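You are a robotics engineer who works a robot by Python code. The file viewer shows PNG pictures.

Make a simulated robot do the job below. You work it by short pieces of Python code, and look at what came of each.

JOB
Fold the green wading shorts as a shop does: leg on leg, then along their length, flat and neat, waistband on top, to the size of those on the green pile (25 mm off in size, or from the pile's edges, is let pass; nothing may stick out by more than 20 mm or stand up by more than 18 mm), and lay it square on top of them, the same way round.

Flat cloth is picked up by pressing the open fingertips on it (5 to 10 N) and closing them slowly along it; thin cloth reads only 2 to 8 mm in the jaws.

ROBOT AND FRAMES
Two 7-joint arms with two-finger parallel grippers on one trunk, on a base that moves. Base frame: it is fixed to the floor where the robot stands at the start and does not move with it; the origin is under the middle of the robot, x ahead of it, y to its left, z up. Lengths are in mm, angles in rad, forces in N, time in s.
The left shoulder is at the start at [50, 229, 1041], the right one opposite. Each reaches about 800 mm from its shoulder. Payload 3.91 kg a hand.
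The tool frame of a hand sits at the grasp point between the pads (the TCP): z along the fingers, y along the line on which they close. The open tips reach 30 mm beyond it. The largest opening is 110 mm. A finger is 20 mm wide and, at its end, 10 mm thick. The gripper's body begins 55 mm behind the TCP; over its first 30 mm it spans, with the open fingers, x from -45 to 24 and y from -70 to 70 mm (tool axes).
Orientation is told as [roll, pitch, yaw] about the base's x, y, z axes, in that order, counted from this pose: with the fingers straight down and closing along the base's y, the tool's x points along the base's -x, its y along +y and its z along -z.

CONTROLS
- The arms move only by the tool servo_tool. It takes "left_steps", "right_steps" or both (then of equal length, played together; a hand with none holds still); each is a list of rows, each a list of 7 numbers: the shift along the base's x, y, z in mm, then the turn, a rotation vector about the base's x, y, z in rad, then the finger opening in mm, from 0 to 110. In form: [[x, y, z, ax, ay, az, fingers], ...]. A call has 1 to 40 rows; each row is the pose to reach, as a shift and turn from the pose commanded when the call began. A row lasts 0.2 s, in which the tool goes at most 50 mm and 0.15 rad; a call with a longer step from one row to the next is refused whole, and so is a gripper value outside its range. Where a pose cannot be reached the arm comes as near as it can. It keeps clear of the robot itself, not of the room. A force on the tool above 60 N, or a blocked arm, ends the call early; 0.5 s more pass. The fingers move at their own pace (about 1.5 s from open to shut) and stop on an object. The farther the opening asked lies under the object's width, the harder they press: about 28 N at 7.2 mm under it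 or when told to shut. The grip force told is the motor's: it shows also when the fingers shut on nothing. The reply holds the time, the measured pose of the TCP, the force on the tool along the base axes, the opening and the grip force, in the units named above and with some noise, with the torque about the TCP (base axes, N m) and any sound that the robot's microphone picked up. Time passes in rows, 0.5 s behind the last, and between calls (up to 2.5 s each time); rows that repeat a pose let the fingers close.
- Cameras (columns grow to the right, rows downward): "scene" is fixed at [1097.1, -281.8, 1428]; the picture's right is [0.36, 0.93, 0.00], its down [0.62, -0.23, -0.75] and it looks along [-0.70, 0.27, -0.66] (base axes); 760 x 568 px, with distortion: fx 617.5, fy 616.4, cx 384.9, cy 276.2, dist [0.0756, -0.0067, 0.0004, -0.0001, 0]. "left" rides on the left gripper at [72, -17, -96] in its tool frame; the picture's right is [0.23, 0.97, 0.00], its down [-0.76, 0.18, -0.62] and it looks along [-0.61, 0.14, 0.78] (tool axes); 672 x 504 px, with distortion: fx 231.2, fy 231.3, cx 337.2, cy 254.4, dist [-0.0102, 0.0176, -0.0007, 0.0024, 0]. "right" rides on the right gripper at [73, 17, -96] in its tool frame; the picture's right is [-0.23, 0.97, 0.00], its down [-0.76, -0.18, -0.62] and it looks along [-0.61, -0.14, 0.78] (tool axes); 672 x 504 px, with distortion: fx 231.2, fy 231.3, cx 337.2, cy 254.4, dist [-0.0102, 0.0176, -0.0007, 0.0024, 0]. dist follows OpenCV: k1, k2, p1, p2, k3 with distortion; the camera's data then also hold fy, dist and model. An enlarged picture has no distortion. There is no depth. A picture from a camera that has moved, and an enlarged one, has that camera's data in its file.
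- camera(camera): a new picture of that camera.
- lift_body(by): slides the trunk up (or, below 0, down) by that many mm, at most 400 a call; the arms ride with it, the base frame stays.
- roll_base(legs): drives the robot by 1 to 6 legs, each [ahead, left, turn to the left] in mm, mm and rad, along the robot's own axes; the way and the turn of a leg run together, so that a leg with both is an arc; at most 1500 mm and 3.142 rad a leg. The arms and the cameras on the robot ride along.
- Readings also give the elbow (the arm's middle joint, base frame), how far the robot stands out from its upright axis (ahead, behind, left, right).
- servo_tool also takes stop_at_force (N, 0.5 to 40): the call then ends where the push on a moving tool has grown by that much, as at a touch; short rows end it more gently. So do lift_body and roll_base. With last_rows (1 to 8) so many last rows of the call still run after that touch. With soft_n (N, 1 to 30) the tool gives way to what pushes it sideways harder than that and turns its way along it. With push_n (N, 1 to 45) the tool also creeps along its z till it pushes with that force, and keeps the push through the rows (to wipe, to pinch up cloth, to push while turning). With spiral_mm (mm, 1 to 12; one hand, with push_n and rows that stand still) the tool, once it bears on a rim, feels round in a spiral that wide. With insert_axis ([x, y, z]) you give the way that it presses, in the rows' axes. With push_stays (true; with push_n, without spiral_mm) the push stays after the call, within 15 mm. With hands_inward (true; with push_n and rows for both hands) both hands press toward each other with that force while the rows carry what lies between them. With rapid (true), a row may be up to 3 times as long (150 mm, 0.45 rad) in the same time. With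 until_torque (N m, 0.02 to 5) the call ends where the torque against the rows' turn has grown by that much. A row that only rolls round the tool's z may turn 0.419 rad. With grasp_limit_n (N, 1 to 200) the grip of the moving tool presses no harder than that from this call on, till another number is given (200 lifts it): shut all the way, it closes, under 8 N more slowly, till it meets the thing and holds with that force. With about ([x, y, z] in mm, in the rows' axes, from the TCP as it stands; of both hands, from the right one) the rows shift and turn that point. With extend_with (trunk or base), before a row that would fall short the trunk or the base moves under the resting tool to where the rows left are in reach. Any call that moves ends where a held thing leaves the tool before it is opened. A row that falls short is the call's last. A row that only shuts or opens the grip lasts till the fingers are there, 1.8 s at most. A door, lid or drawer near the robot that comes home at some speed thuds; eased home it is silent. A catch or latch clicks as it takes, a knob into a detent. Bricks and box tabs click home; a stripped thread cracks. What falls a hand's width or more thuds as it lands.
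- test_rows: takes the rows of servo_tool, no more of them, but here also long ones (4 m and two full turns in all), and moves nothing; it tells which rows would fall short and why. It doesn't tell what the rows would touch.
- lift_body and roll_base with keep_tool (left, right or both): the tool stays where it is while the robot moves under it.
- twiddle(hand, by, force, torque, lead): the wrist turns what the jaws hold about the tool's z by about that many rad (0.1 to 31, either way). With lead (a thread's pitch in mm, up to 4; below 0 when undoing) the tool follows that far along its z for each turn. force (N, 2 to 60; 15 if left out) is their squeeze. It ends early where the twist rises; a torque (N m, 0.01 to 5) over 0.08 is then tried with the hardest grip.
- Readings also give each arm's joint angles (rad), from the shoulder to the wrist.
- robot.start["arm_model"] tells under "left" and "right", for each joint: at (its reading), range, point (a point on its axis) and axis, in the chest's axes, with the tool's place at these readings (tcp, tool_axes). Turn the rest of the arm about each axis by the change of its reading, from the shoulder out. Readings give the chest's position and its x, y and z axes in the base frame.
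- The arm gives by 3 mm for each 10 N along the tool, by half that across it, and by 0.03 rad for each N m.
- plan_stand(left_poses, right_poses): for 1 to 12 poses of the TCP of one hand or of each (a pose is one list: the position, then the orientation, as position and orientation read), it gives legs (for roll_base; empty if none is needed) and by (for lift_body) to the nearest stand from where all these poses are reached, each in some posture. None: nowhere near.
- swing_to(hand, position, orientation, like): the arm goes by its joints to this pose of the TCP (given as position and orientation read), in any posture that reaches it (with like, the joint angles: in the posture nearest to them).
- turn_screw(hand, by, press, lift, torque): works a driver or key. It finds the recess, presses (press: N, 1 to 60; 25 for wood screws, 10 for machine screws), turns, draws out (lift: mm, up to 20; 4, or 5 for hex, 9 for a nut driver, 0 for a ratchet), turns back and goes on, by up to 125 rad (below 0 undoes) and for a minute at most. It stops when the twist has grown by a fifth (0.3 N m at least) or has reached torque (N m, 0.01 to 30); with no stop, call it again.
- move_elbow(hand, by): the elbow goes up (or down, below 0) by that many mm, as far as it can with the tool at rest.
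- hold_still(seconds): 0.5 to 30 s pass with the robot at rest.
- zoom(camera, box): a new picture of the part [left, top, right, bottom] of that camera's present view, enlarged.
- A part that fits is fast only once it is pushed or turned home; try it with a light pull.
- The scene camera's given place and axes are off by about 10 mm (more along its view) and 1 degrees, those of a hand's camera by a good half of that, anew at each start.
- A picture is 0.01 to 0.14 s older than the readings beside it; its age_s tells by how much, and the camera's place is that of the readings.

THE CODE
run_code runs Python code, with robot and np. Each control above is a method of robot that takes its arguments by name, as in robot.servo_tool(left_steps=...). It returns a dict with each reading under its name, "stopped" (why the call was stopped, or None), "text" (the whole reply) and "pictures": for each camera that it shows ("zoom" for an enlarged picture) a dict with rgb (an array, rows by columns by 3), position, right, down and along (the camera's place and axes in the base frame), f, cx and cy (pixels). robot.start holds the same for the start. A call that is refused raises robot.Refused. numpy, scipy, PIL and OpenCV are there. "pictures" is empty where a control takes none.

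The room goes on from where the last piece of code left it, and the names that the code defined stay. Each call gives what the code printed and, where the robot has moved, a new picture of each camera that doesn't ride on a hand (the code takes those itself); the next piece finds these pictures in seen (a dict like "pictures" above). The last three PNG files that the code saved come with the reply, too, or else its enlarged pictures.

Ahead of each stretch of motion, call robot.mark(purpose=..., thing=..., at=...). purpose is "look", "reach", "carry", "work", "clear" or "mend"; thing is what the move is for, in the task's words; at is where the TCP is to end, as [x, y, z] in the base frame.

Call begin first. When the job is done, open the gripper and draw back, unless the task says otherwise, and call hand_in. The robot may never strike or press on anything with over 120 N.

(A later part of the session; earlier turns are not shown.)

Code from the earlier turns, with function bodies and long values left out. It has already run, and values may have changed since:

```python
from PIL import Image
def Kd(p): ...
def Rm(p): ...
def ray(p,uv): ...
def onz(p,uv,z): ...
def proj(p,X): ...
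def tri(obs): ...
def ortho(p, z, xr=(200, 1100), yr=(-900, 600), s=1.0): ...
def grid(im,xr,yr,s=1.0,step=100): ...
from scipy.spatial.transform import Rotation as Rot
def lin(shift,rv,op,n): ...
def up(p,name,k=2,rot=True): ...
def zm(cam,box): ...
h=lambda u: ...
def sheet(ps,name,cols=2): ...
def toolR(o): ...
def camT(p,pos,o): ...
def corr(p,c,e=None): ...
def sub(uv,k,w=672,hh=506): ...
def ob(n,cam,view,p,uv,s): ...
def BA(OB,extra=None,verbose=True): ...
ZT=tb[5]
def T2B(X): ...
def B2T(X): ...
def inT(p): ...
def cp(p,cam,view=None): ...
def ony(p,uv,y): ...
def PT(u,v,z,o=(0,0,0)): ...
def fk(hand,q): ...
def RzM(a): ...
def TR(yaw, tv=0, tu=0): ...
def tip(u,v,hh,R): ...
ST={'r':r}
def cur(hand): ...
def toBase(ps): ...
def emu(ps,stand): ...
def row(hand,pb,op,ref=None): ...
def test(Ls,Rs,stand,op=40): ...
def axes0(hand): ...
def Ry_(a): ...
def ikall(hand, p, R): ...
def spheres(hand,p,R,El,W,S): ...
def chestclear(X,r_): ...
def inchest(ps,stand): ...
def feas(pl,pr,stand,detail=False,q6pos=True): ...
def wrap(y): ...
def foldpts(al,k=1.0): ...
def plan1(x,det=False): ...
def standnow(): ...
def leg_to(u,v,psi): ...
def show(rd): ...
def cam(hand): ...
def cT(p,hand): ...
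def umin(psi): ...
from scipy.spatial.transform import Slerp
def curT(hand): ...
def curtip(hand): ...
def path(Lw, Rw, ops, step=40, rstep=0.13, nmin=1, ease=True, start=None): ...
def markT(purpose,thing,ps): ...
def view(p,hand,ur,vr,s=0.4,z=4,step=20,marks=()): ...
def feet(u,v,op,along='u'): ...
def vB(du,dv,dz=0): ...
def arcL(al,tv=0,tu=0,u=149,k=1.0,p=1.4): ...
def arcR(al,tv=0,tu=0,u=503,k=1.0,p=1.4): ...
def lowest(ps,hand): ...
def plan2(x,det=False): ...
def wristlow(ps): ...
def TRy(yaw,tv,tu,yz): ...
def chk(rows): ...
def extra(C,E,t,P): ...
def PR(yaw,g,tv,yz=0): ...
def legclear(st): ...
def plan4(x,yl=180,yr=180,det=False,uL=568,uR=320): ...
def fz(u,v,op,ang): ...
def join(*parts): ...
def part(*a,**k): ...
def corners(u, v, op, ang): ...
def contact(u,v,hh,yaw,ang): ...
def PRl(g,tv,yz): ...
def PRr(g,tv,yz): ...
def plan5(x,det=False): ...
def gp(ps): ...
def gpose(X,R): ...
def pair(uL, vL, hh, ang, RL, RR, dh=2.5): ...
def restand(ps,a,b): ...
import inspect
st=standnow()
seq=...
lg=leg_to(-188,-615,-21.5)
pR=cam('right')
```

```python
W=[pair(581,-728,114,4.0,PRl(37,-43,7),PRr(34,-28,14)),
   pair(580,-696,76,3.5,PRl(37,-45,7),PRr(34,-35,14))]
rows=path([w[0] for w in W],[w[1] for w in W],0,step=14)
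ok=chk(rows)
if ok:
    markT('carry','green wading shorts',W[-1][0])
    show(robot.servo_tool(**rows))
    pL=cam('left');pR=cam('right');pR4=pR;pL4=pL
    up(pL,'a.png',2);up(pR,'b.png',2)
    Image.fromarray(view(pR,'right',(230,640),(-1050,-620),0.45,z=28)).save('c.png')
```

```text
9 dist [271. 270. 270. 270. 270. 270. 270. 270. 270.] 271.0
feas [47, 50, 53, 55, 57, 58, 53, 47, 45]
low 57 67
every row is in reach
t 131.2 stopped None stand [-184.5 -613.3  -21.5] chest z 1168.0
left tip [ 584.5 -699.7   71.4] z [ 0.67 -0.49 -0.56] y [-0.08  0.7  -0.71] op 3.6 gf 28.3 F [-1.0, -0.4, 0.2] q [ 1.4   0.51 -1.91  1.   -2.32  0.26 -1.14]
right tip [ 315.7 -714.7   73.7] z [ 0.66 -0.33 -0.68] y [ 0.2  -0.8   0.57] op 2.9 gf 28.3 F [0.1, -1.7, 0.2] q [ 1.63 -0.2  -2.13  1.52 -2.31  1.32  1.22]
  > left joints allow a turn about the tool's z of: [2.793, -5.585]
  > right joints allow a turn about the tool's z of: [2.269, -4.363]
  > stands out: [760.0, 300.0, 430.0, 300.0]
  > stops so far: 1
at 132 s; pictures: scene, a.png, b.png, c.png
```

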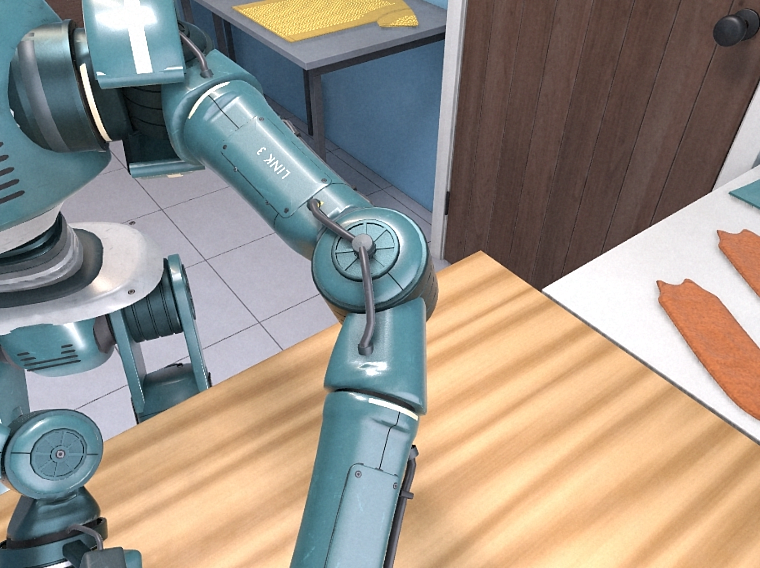

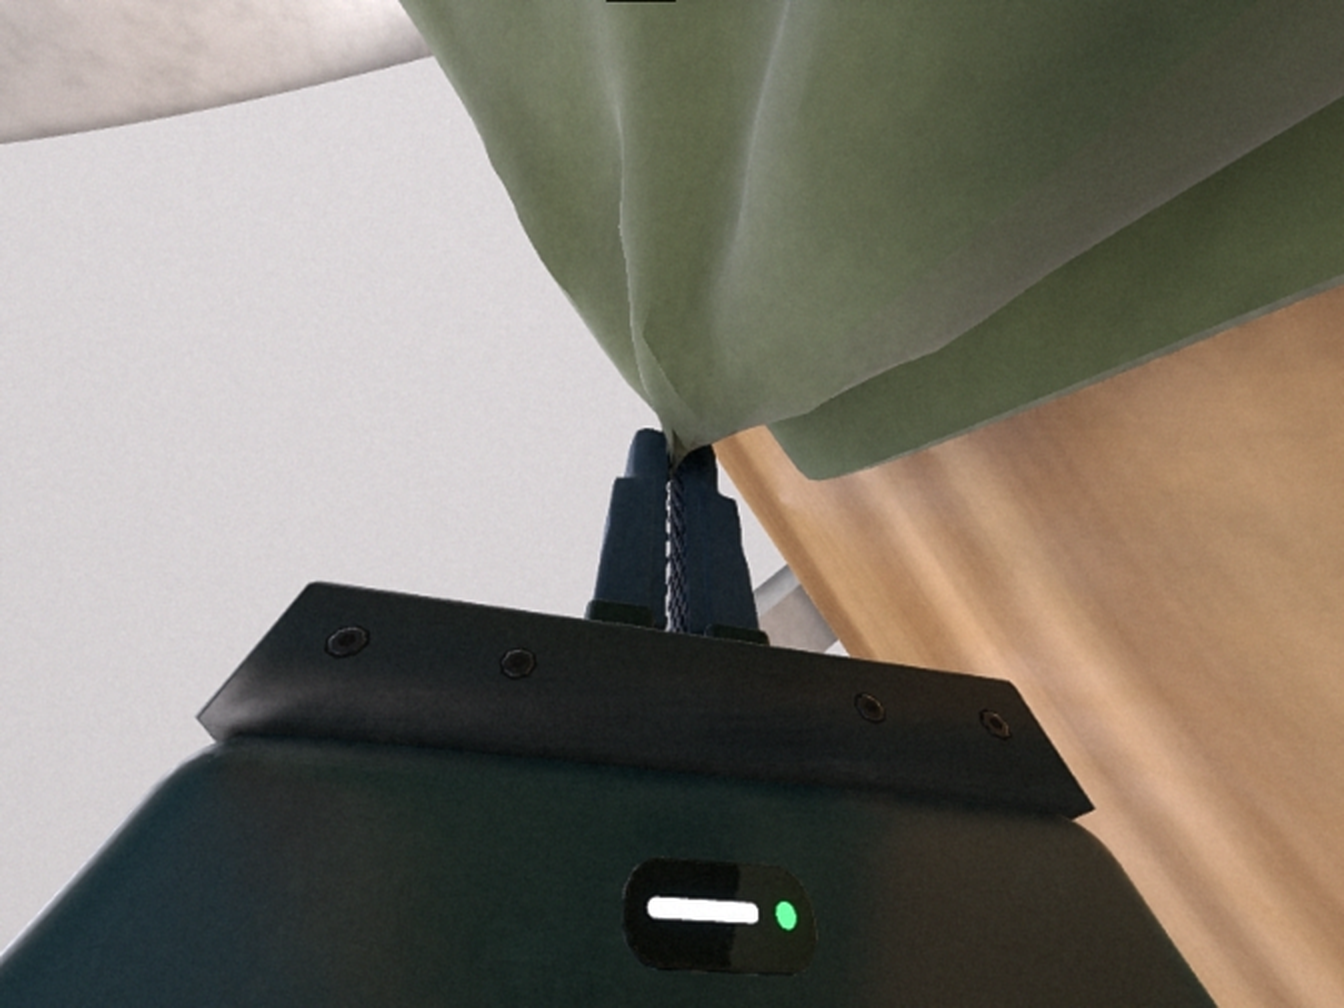

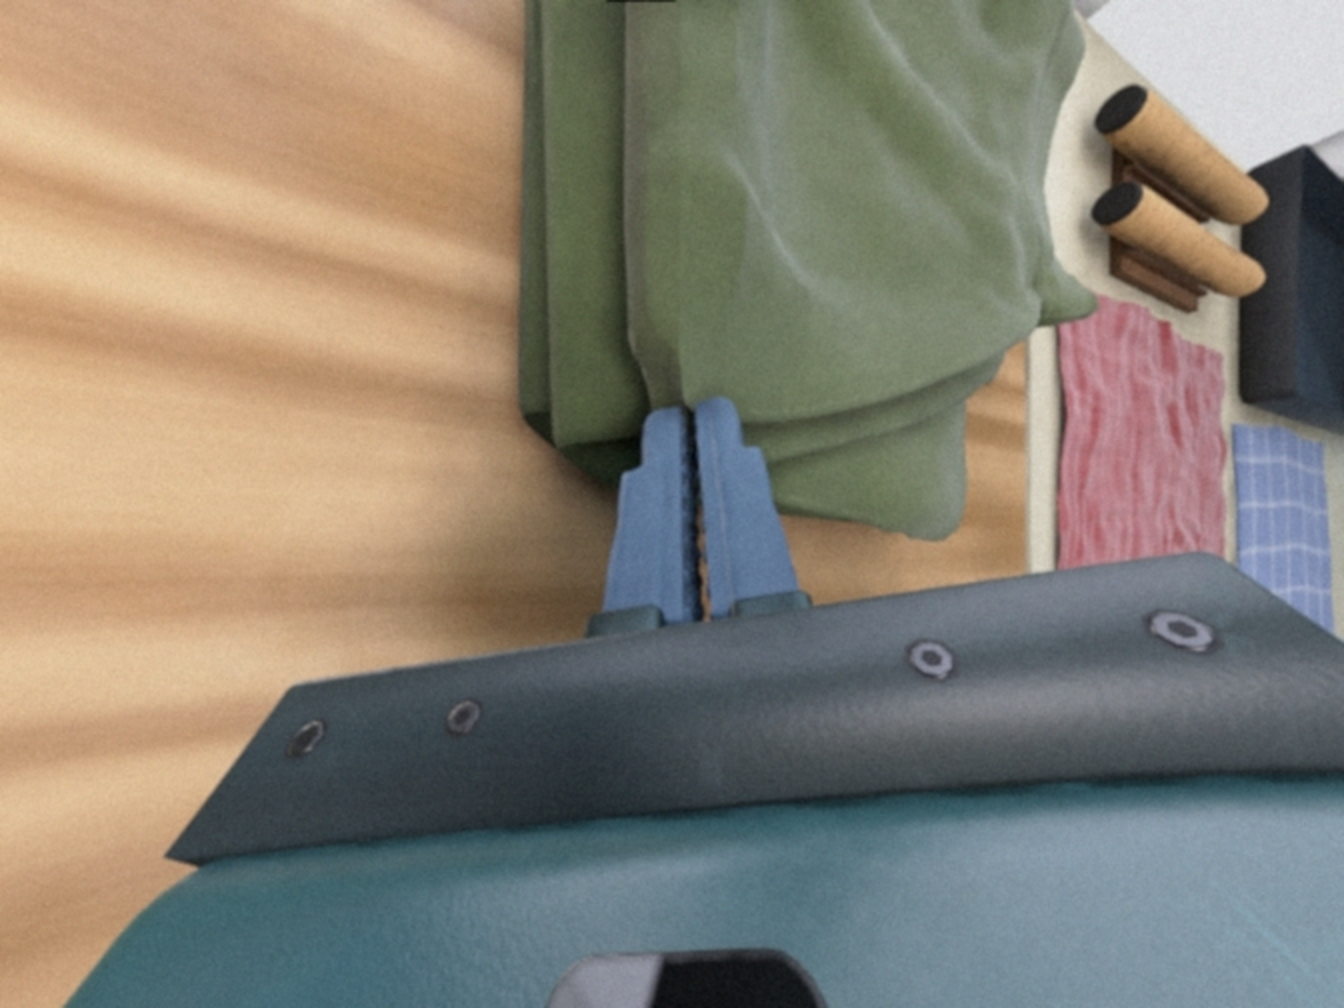

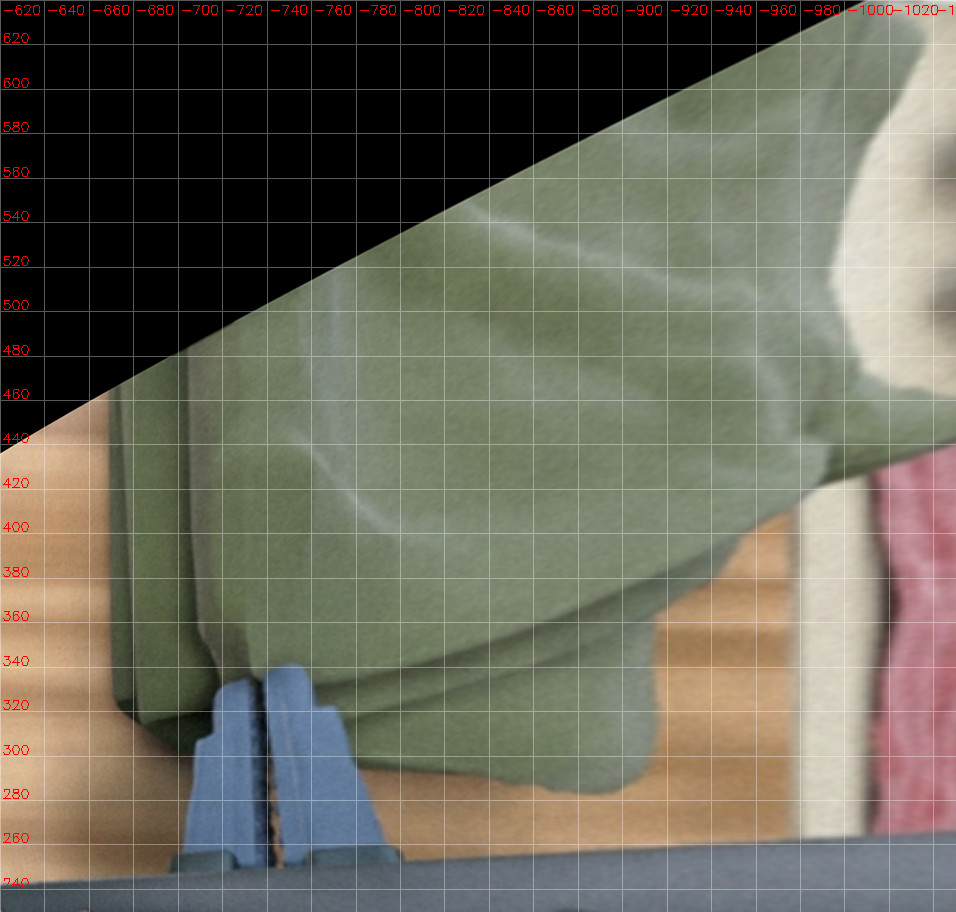

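```python
W=[pair(579.5,-678,59,3.3,PRl(37,-46,7),PRr(34,-38,14),dh=0.5),
   pair(579,-665,49,3.1,PRl(37,-47,7),PRr(34,-40,14),dh=-1)]
rows=path([w[0] for w in W],[w[1] for w in W],0,step=9)
ok=chk(rows)
if ok:
    markT('carry','green wading shorts',W[-1][0])
    show(robot.servo_tool(**rows))
    pL=cam('left');pR=cam('right');pR5=pR;pL5=pL
    up(pL,'a.png',2);up(pR,'b.png',2)
    Image.fromarray(view(pR,'right',(230,640),(-1050,-620),0.45,z=36)).save('c.png')
    print(cT(pR,'right')['position']-[0,0,ZT],cT(pL,'left')['position']-[0,0,ZT])
```

```text
7 dist [269. 270. 270. 270. 270. 270. 270.] 269.0
feas [43, 39, 36, 32, 28, 24, 22]
low 28 30
every row is in reach
t 133.8 stopped None stand [-184.6 -613.4  -21.5] chest z 1167.1
left tip [ 583.9 -669.4   45.4] z [ 0.67 -0.51 -0.55] y [-0.08  0.68 -0.73] op 3.6 gf 27.6 F [-1.4, -1.5, 1.4] q [ 1.31  0.57 -1.84  1.   -2.42  0.19 -1.11]
right tip [ 314.8 -684.    43.3] z [ 0.68 -0.38 -0.63] y [ 0.19 -0.74  0.65] op 3.1 gf 28.2 F [0.8, -2.1, 1.6] q [ 1.45 -0.31 -2.11  1.36 -2.44  1.44  1.14]
  > left joints allow a turn about the tool's z of: [2.443, -5.76]
  > right joints allow a turn about the tool's z of: [2.094, -4.189]
  > stands out: [750.0, 300.0, 450.0, 300.0]
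  > stops so far: 1
[ 283.4468 -608.9385  152.4251] [ 442.1285 -658.3038   96.179 ]
at 134 s; pictures: scene, a.png, b.png, c.png
```

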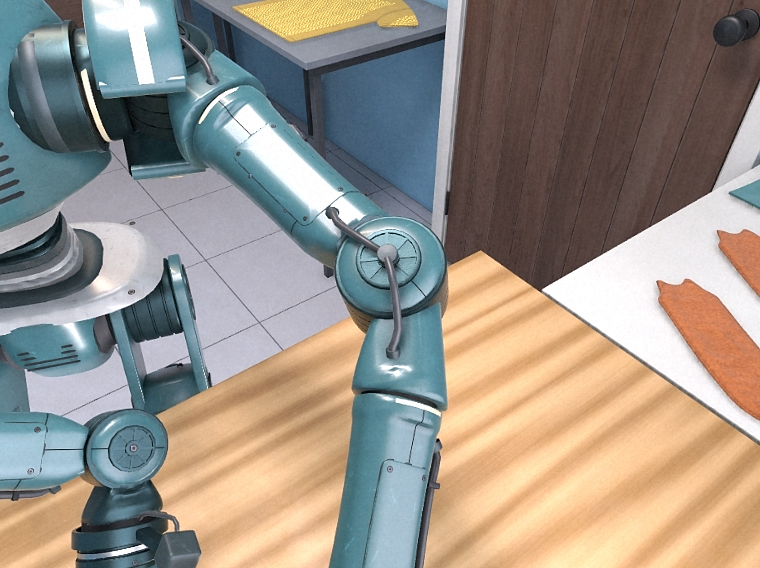

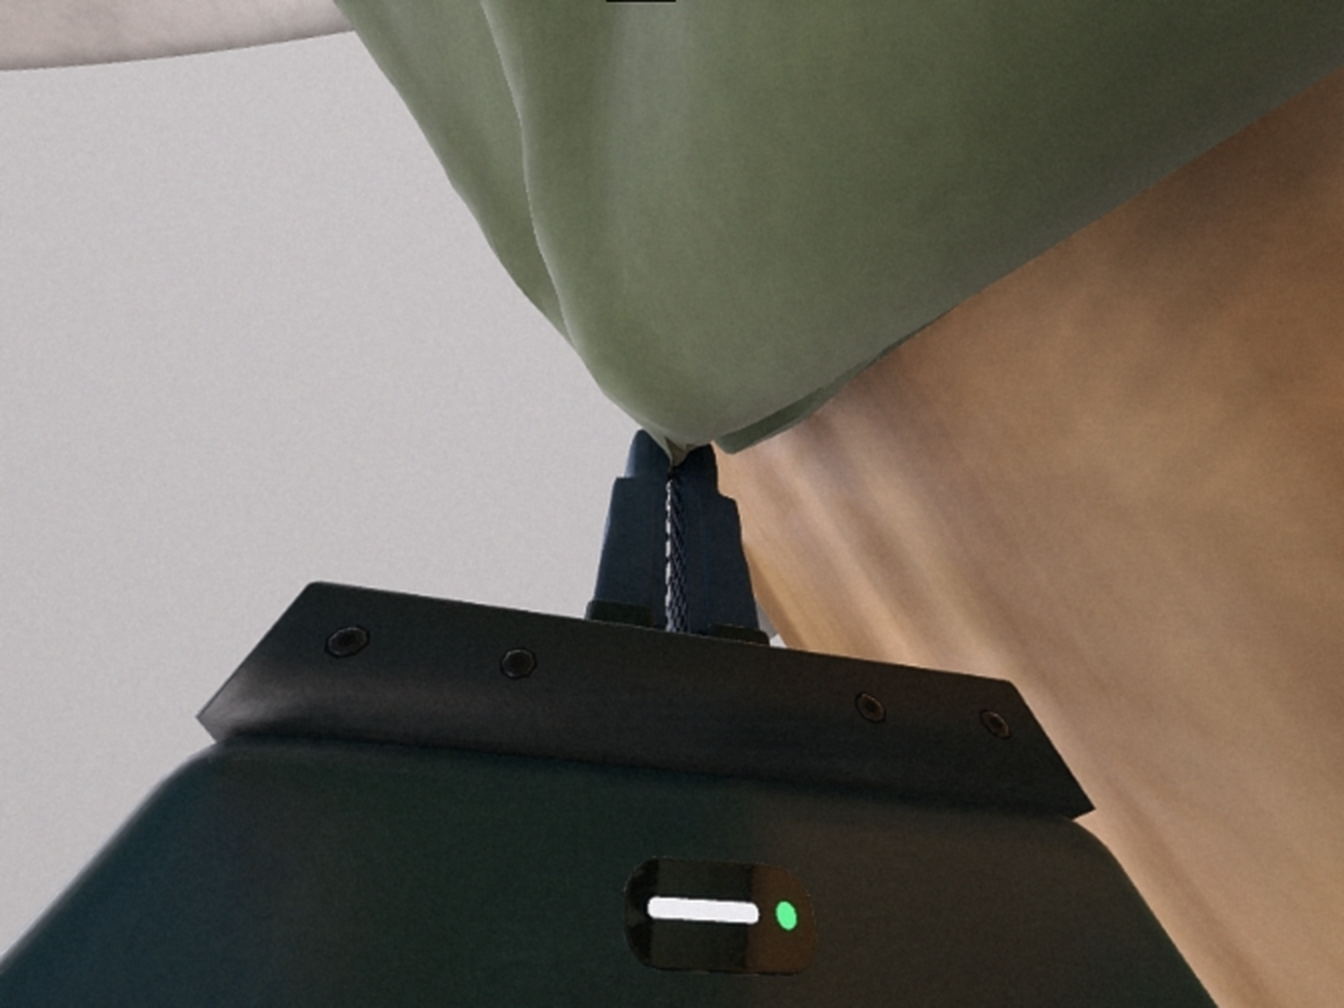

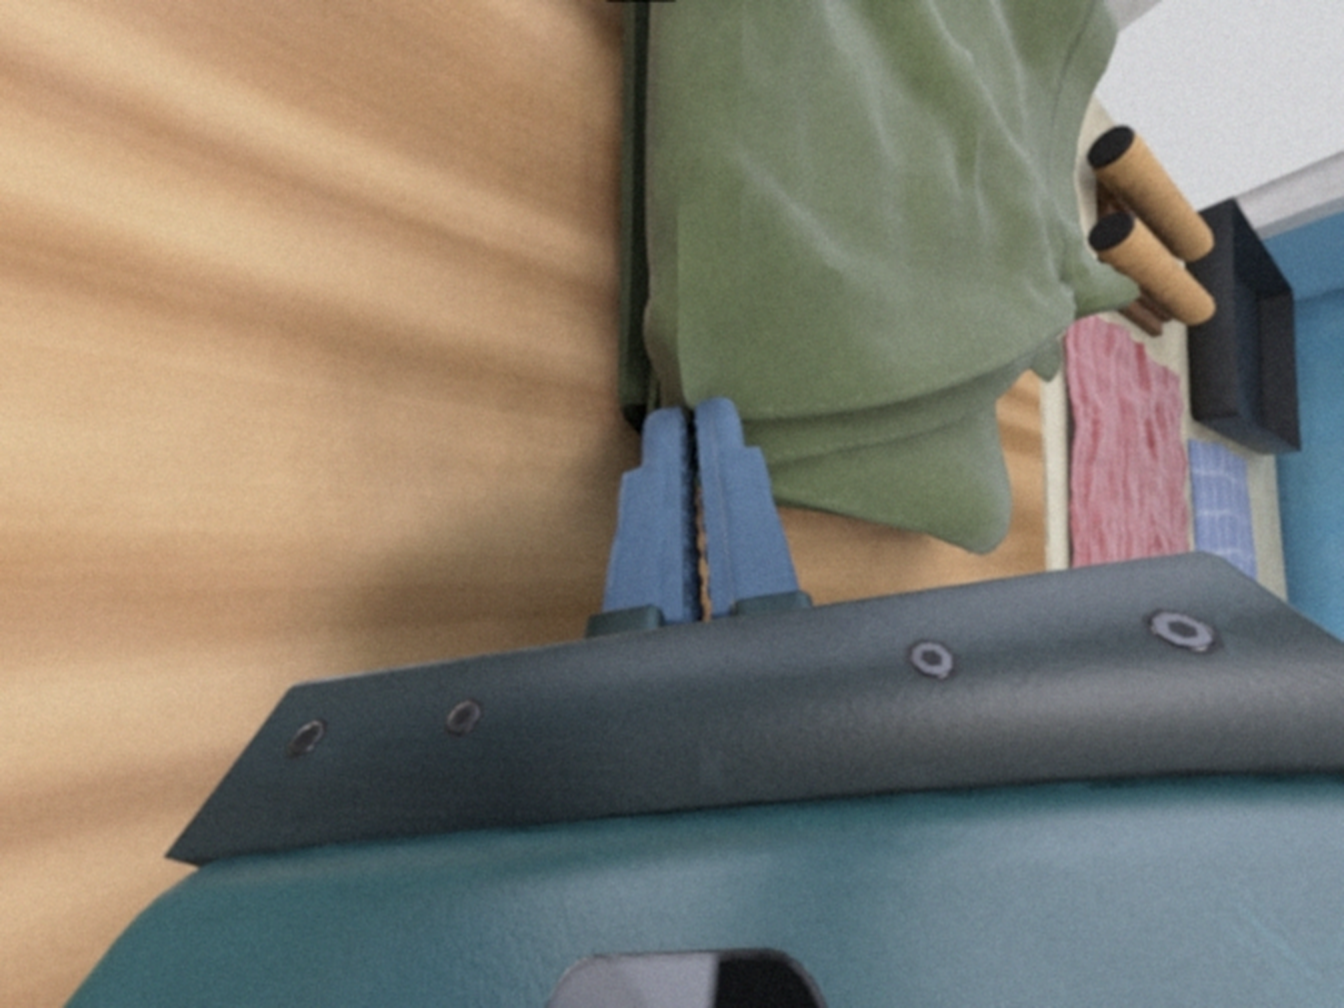

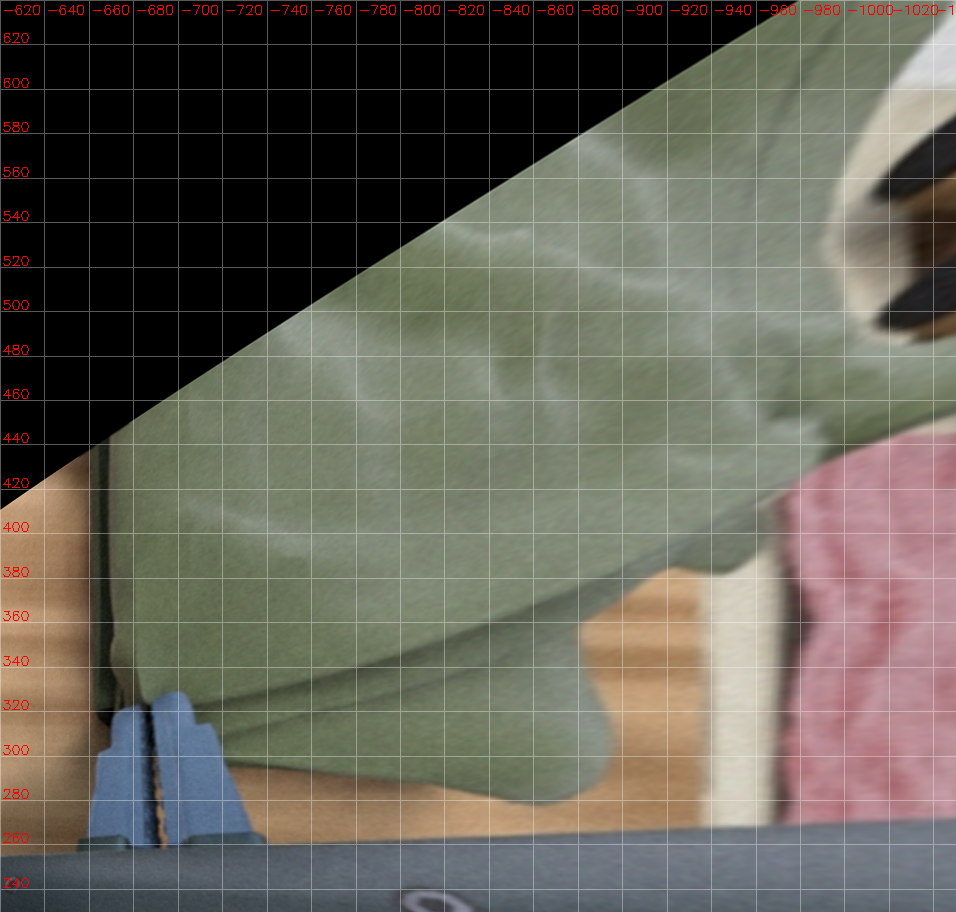

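```python
def simcam(ps,hand):
    s=1 if hand=='left' else -1
    o=ps[0]+ps[1]@np.array([72,-17*s,-96.]);r=ps[1]@np.array([0.23*s,0.97,0]);d=ps[1]@np.array([-0.76,0.18*s,-0.62]);a=ps[1]@np.array([-0.61,0.14*s,0.78])
    def f(P):
        X=np.array(P,float).reshape(-1,3)+[0,0,ZT]-o
        return np.c_[337+231*(X@r)/(X@a),254+231*(X@d)/(X@a)]
    return o-[0,0,ZT],f
PC=[[585,-662,38],[598,-940,45],[412,-944,45],[290,-885,30],[311,-674,38]]
sn=(*standnow(),ST['r']['chest position'][2]-1040.7)
Lc=[tip(470,-600,150,TR(-90,0,10)),tip(470,-620,170,TR(-90,10,15)),tip(480,-640,180,TR(-70,10,15)),tip(460,-640,150,TR(-90,15,10))]
Rc=[tip(330,-830,170,PRr(34,0,0)),tip(320,-850,190,PRr(36,0,5)),tip(300,-880,170,PRr(40,10,5))]
for l in Lc:
    o,f=simcam(l,'left');print('L',o.round(),f(PC).round().tolist(),[feas(l,r,sn,True)[0] for r in Rc])
for r in Rc:
    o,f=simcam(r,'right');print('R',o.round(),f(PC).round().tolist())
```

```text
L [ 431. -528.  271.] [[397.0, 225.0], [350.0, 343.0], [253.0, 348.0], [171.0, 323.0], [148.0, 207.0]] [89, 89, 89]
L [ 418. -571.  298.] [[380.0, 220.0], [342.0, 357.0], [236.0, 371.0], [141.0, 346.0], [128.0, 202.0]] [68, 68, 68]
L [ 406. -601.  300.] [[356.0, 212.0], [276.0, 340.0], [152.0, 332.0], [29.0, 273.0], [73.0, 81.0]] [28, 28, 28]
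L [ 419. -603.  285.] [[407.0, 226.0], [360.0, 382.0], [244.0, 391.0], [146.0, 356.0], [147.0, 195.0]] [57, 57, 57]
R [ 319. -847.  315.] [[177.0, 48.0], [408.0, -55.0], [441.0, 130.0], [403.0, 251.0], [236.0, 265.0]]
R [ 306. -868.  334.] [[194.0, 49.0], [407.0, -21.0], [425.0, 145.0], [383.0, 252.0], [228.0, 252.0]]
R [ 278. -924.  308.] [[207.0, 60.0], [400.0, -49.0], [421.0, 122.0], [379.0, 243.0], [231.0, 244.0]]
at 134 s; pictures: none, as the robot has not moved
```

```python
Lc=[tip(490,-690,150,PR(90,10,-55,0)),tip(500,-700,140,PR(90,15,-55,0)),tip(520,-700,140,PR(80,20,-55,0)),tip(520,-680,130,PR(90,20,-58,0))]
Rc=[tip(350,-880,150,PRr(50,0,0)),tip(340,-900,150,PRr(50,10,5)),tip(340,-860,150,PRr(52,-5,5))]
for l in Lc:
    o,f=simcam(l,'left');print('L',o.round(),f(PC).round().tolist(),[feas(l,r,sn,True)[0] for r in Rc])
for r in Rc:
    o,f=simcam(r,'right');print('R',o.round(),f(PC).round().tolist())
```

```text
L [ 485. -627.  282.] [[234.0, 264.0], [304.0, 74.0], [433.0, 111.0], [506.0, 177.0], [483.0, 327.0]] [75, 86, 55]
L [ 484. -638.  271.] [[242.0, 270.0], [326.0, 79.0], [460.0, 117.0], [539.0, 190.0], [508.0, 355.0]] [75, 89, 55]
L [ 481. -644.  269.] [[283.0, 282.0], [349.0, 84.0], [501.0, 95.0], [615.0, 162.0], [591.0, 365.0]] [75, 86, 55]
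L [ 493. -613.  257.] [[269.0, 258.0], [360.0, 83.0], [494.0, 122.0], [580.0, 196.0], [552.0, 368.0]] [75, 86, 55]
R [ 300. -897.  286.] [[179.0, 124.0], [369.0, 53.0], [403.0, 187.0], [370.0, 309.0], [190.0, 317.0]]
R [ 293. -945.  281.] [[212.0, 120.0], [384.0, 34.0], [406.0, 177.0], [365.0, 298.0], [212.0, 293.0]]
R [ 286. -870.  285.] [[196.0, 101.0], [395.0, 61.0], [417.0, 189.0], [374.0, 304.0], [185.0, 296.0]]
at 134 s; pictures: none, as the robot has not moved
```

```python
l0=curT('left');r0=curT('right')
def back(ps,d,dz=0): return (ps[0]-d*ps[1][:,2]+[0,0,dz],ps[1])
LK=tip(500,-700,140,PR(90,15,-55,0));RK=tip(320,-875,150,PRr(46,0,2))
def mixR(A,B,t): return Slerp([0,1],Rot.from_matrix(np.array([A,B])))([t]).as_matrix()[0]
l2=tip(535,-655,105,mixR(l0[1],LK[1],0.25)); r2=tip(290,-700,110,mixR(r0[1],RK[1],0.3))
p1=({'left':[l0],'right':[r0]},{'left':[18],'right':[18]})
p2=part([back(l0,32),l2,LK],[back(r0,32),r2,RK],18,step=30)
rows=join(p1,p2)
ok=chk(rows)
if ok:
    markT('clear','green wading shorts',LK)
    show(robot.servo_tool(**rows))
    pL=cam('left');pR=cam('right');pR6=pR;pL6=pL
    up(pL,'a.png',2);up(pR,'b.png',2)
    Image.fromarray(np.hstack([view(pR,'right',(240,640),(-1020,-620),0.5,z=38),view(pL,'left',(240,640),(-1020,-620),0.5,z=38)])).save('c.png')
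```

```text
16 dist [270. 271. 266. 258. 252. 249. 245. 242. 240. 238. 237. 237. 239. 243. 248. 251.] 270.0
feas [22, 23, 25, 34, 43, 51, 59, 67, 75, 82, 86, 92, 93, 91, 92, 89]
low 29 29
every row is in reach
t 143.1 stopped None stand [-184.5 -613.3  -21.5] chest z 1166.6
left tip [ 499.9 -700.   138.9] z [ 0.26 -0.79 -0.55] y [-0.97 -0.21 -0.15] op 18.5 gf 0.1 F [-0.2, 0.6, 0.2] q [ 1.33  0.76 -1.54  1.21 -0.99  0.56 -1.03]
right tip [ 319.2 -874.3  149.1] z [ 0.71  0.03 -0.7 ] y [ 0.04 -1.   -0.01] op 18.0 gf 0.1 F [-0.8, -1.7, 1.7] q [ 1.6   0.61 -1.83  1.87 -2.38  0.89  1.21]
  > left joints allow a turn about the tool's z of: [2.094, -5.061]
  > right joints allow a turn about the tool's z of: [2.793, -4.887]
  > stands out: [690.0, 300.0, 490.0, 460.0]
  > stops so far: 1
at 143 s; pictures: scene, a.png, b.png, c.png
```

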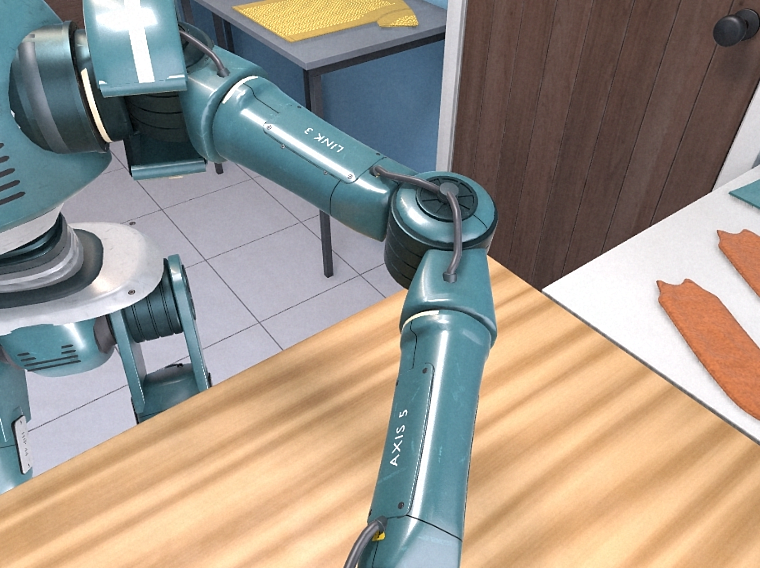

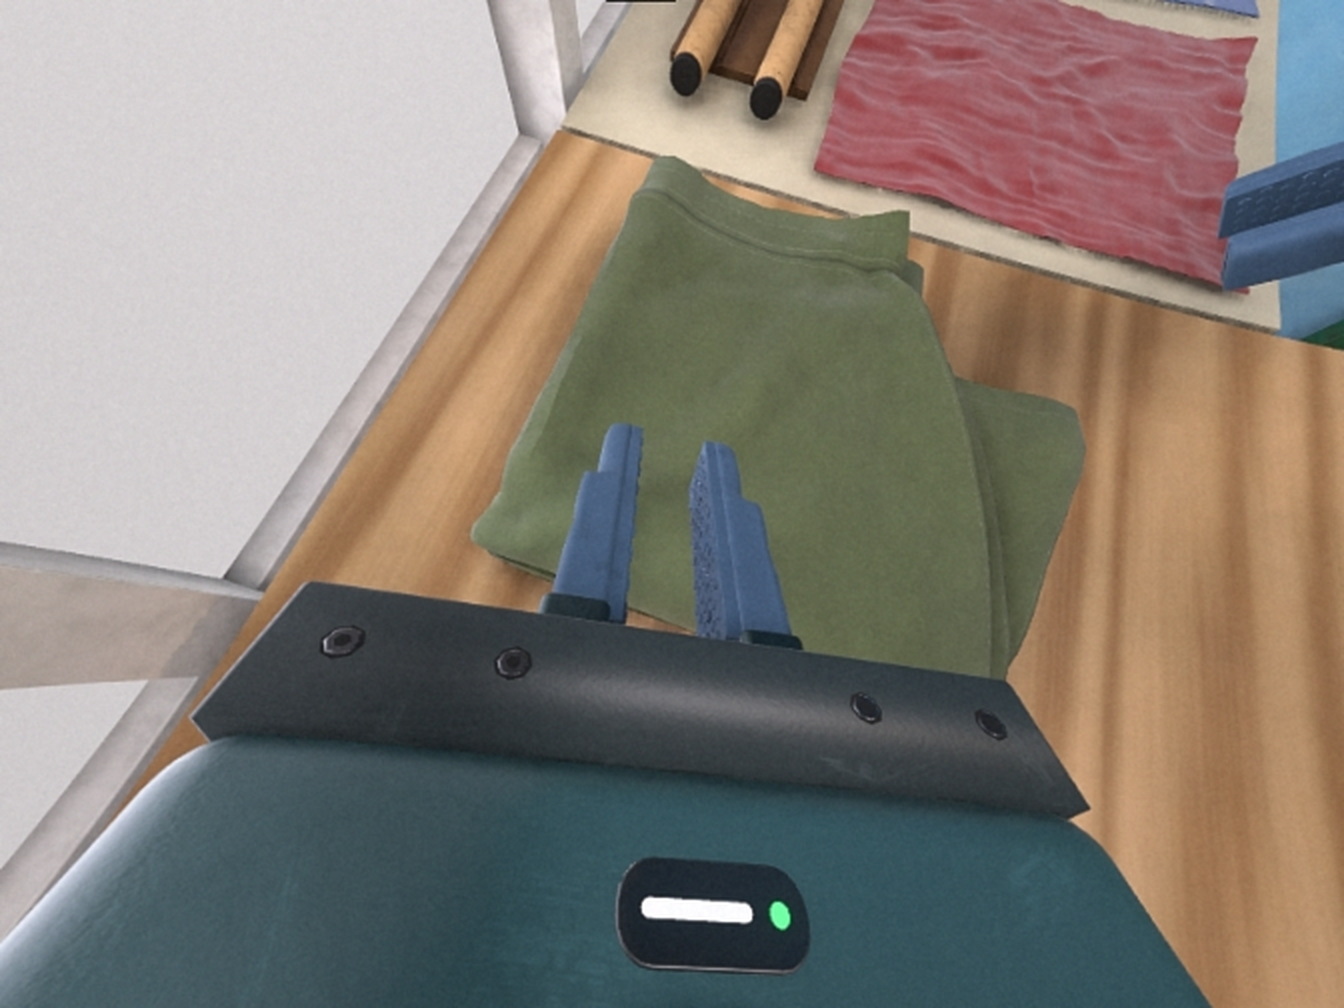

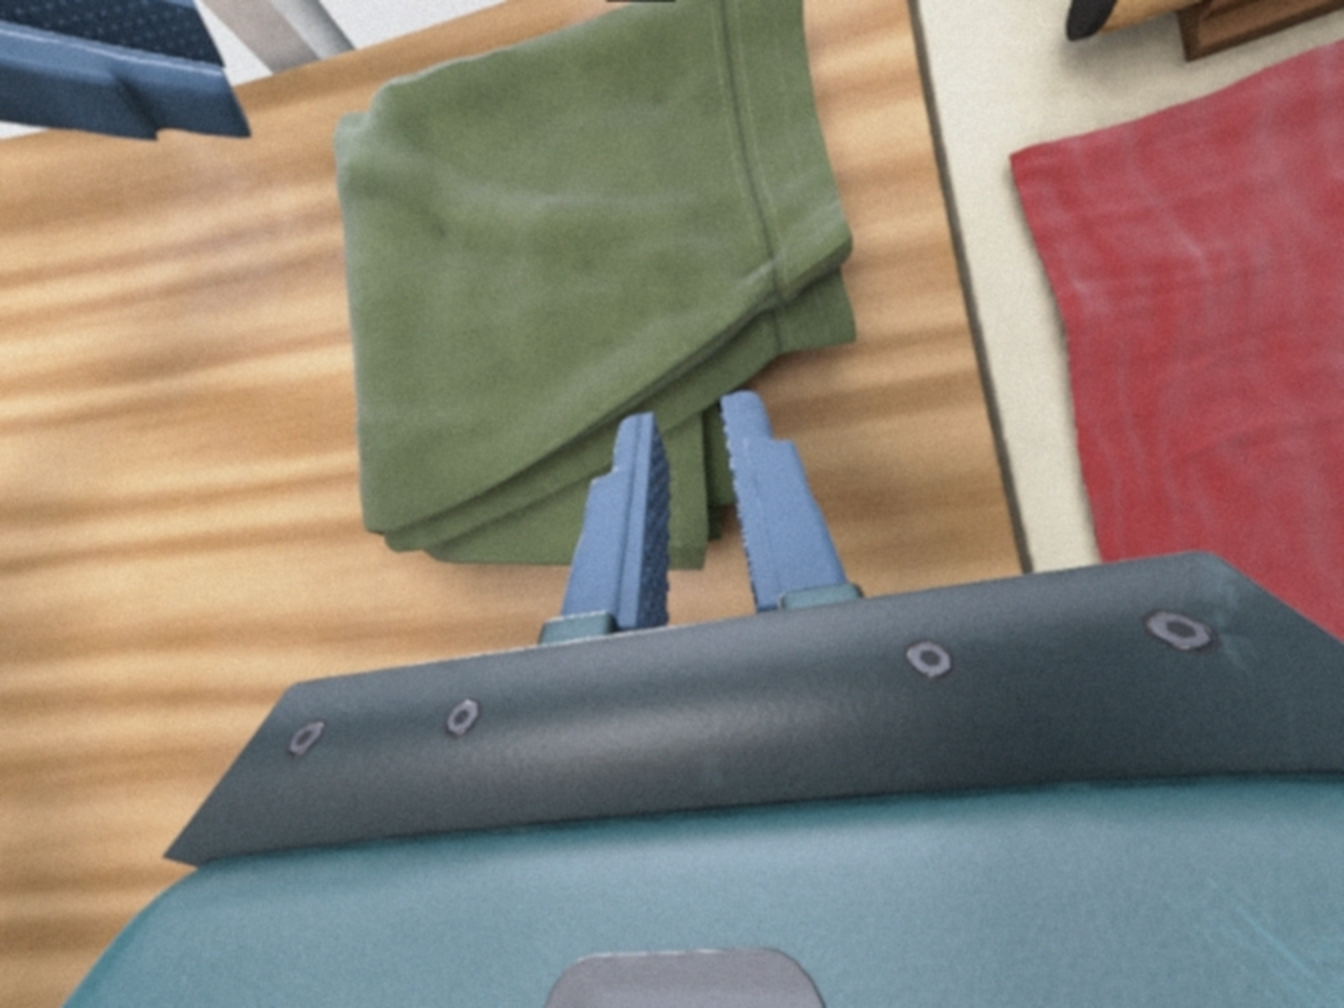

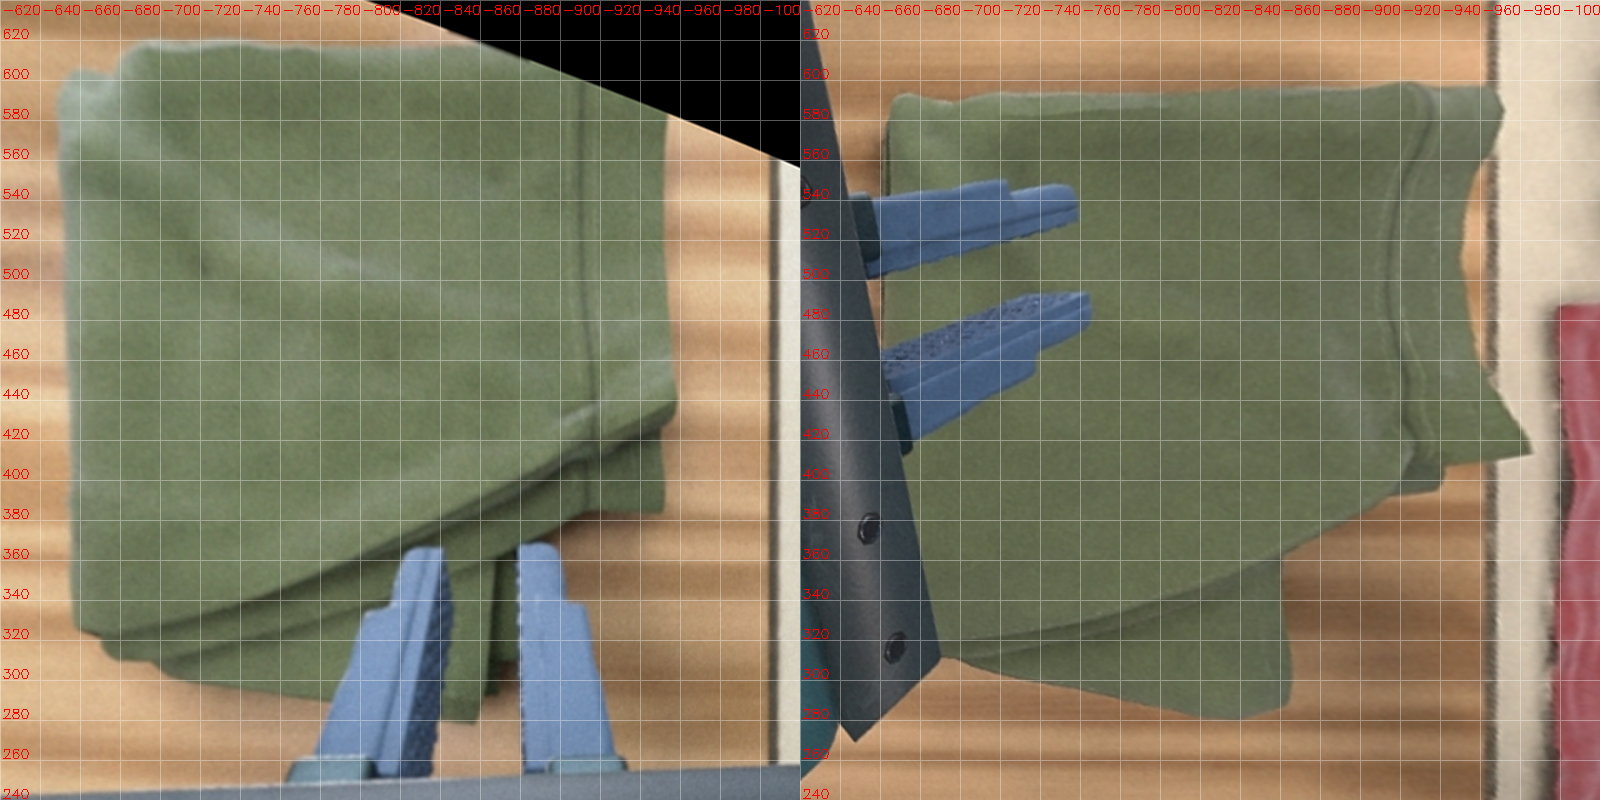

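```python
def tiles(hand,box,w=168,hh_=126):
    x0,y0,x1,y1=box;out=[]
    nx=int(np.ceil((x1-x0-w)/(w-14)))+1;ny=int(np.ceil((y1-y0-hh_)/(hh_-14)))+1
    for y in np.linspace(y0,y1-hh_,max(ny,1)):
        for x in np.linspace(x0,x1-w,max(nx,1)):
            out.append(zm(hand,[int(x),int(y),int(x)+w,int(y)+hh_]))
    return out
TL=tiles('left',(215,60,560,345));TRr=tiles('right',(150,0,450,300))
print(len(TL),len(TRr),TL[0].keys(),TL[0]['f'],TL[0]['cx'],TL[0]['cy'])
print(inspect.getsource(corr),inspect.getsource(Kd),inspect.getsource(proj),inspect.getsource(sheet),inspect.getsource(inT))
zA=zm('left',[300,60,480,195]);zB=zm('right',[330,60,470,200]);zC=zm('right',[260,190,400,300])
up(zA,'a.png',2);up(zB,'b.png',2);up(zC,'c.png',2)
```

```text
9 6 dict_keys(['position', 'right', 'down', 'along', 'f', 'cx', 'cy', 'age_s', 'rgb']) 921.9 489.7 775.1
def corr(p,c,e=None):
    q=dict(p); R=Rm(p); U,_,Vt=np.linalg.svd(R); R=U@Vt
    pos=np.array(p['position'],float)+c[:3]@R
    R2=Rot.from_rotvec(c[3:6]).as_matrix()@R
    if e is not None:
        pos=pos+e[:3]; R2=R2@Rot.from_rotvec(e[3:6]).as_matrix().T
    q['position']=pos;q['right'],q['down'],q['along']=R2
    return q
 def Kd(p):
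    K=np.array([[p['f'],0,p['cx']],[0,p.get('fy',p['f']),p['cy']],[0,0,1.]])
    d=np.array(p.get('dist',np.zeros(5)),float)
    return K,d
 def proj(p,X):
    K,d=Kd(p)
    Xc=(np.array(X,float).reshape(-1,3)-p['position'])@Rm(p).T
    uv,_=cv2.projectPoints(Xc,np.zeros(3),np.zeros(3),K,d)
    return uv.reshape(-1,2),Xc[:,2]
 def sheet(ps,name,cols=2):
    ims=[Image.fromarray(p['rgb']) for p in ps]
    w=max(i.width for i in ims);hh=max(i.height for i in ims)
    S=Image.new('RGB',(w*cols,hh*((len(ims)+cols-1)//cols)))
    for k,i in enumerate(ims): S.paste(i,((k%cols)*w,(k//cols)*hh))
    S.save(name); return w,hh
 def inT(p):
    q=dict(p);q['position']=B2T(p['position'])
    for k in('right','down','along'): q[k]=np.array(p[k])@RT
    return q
at 143 s; pictures: a.png, b.png, c.png
```

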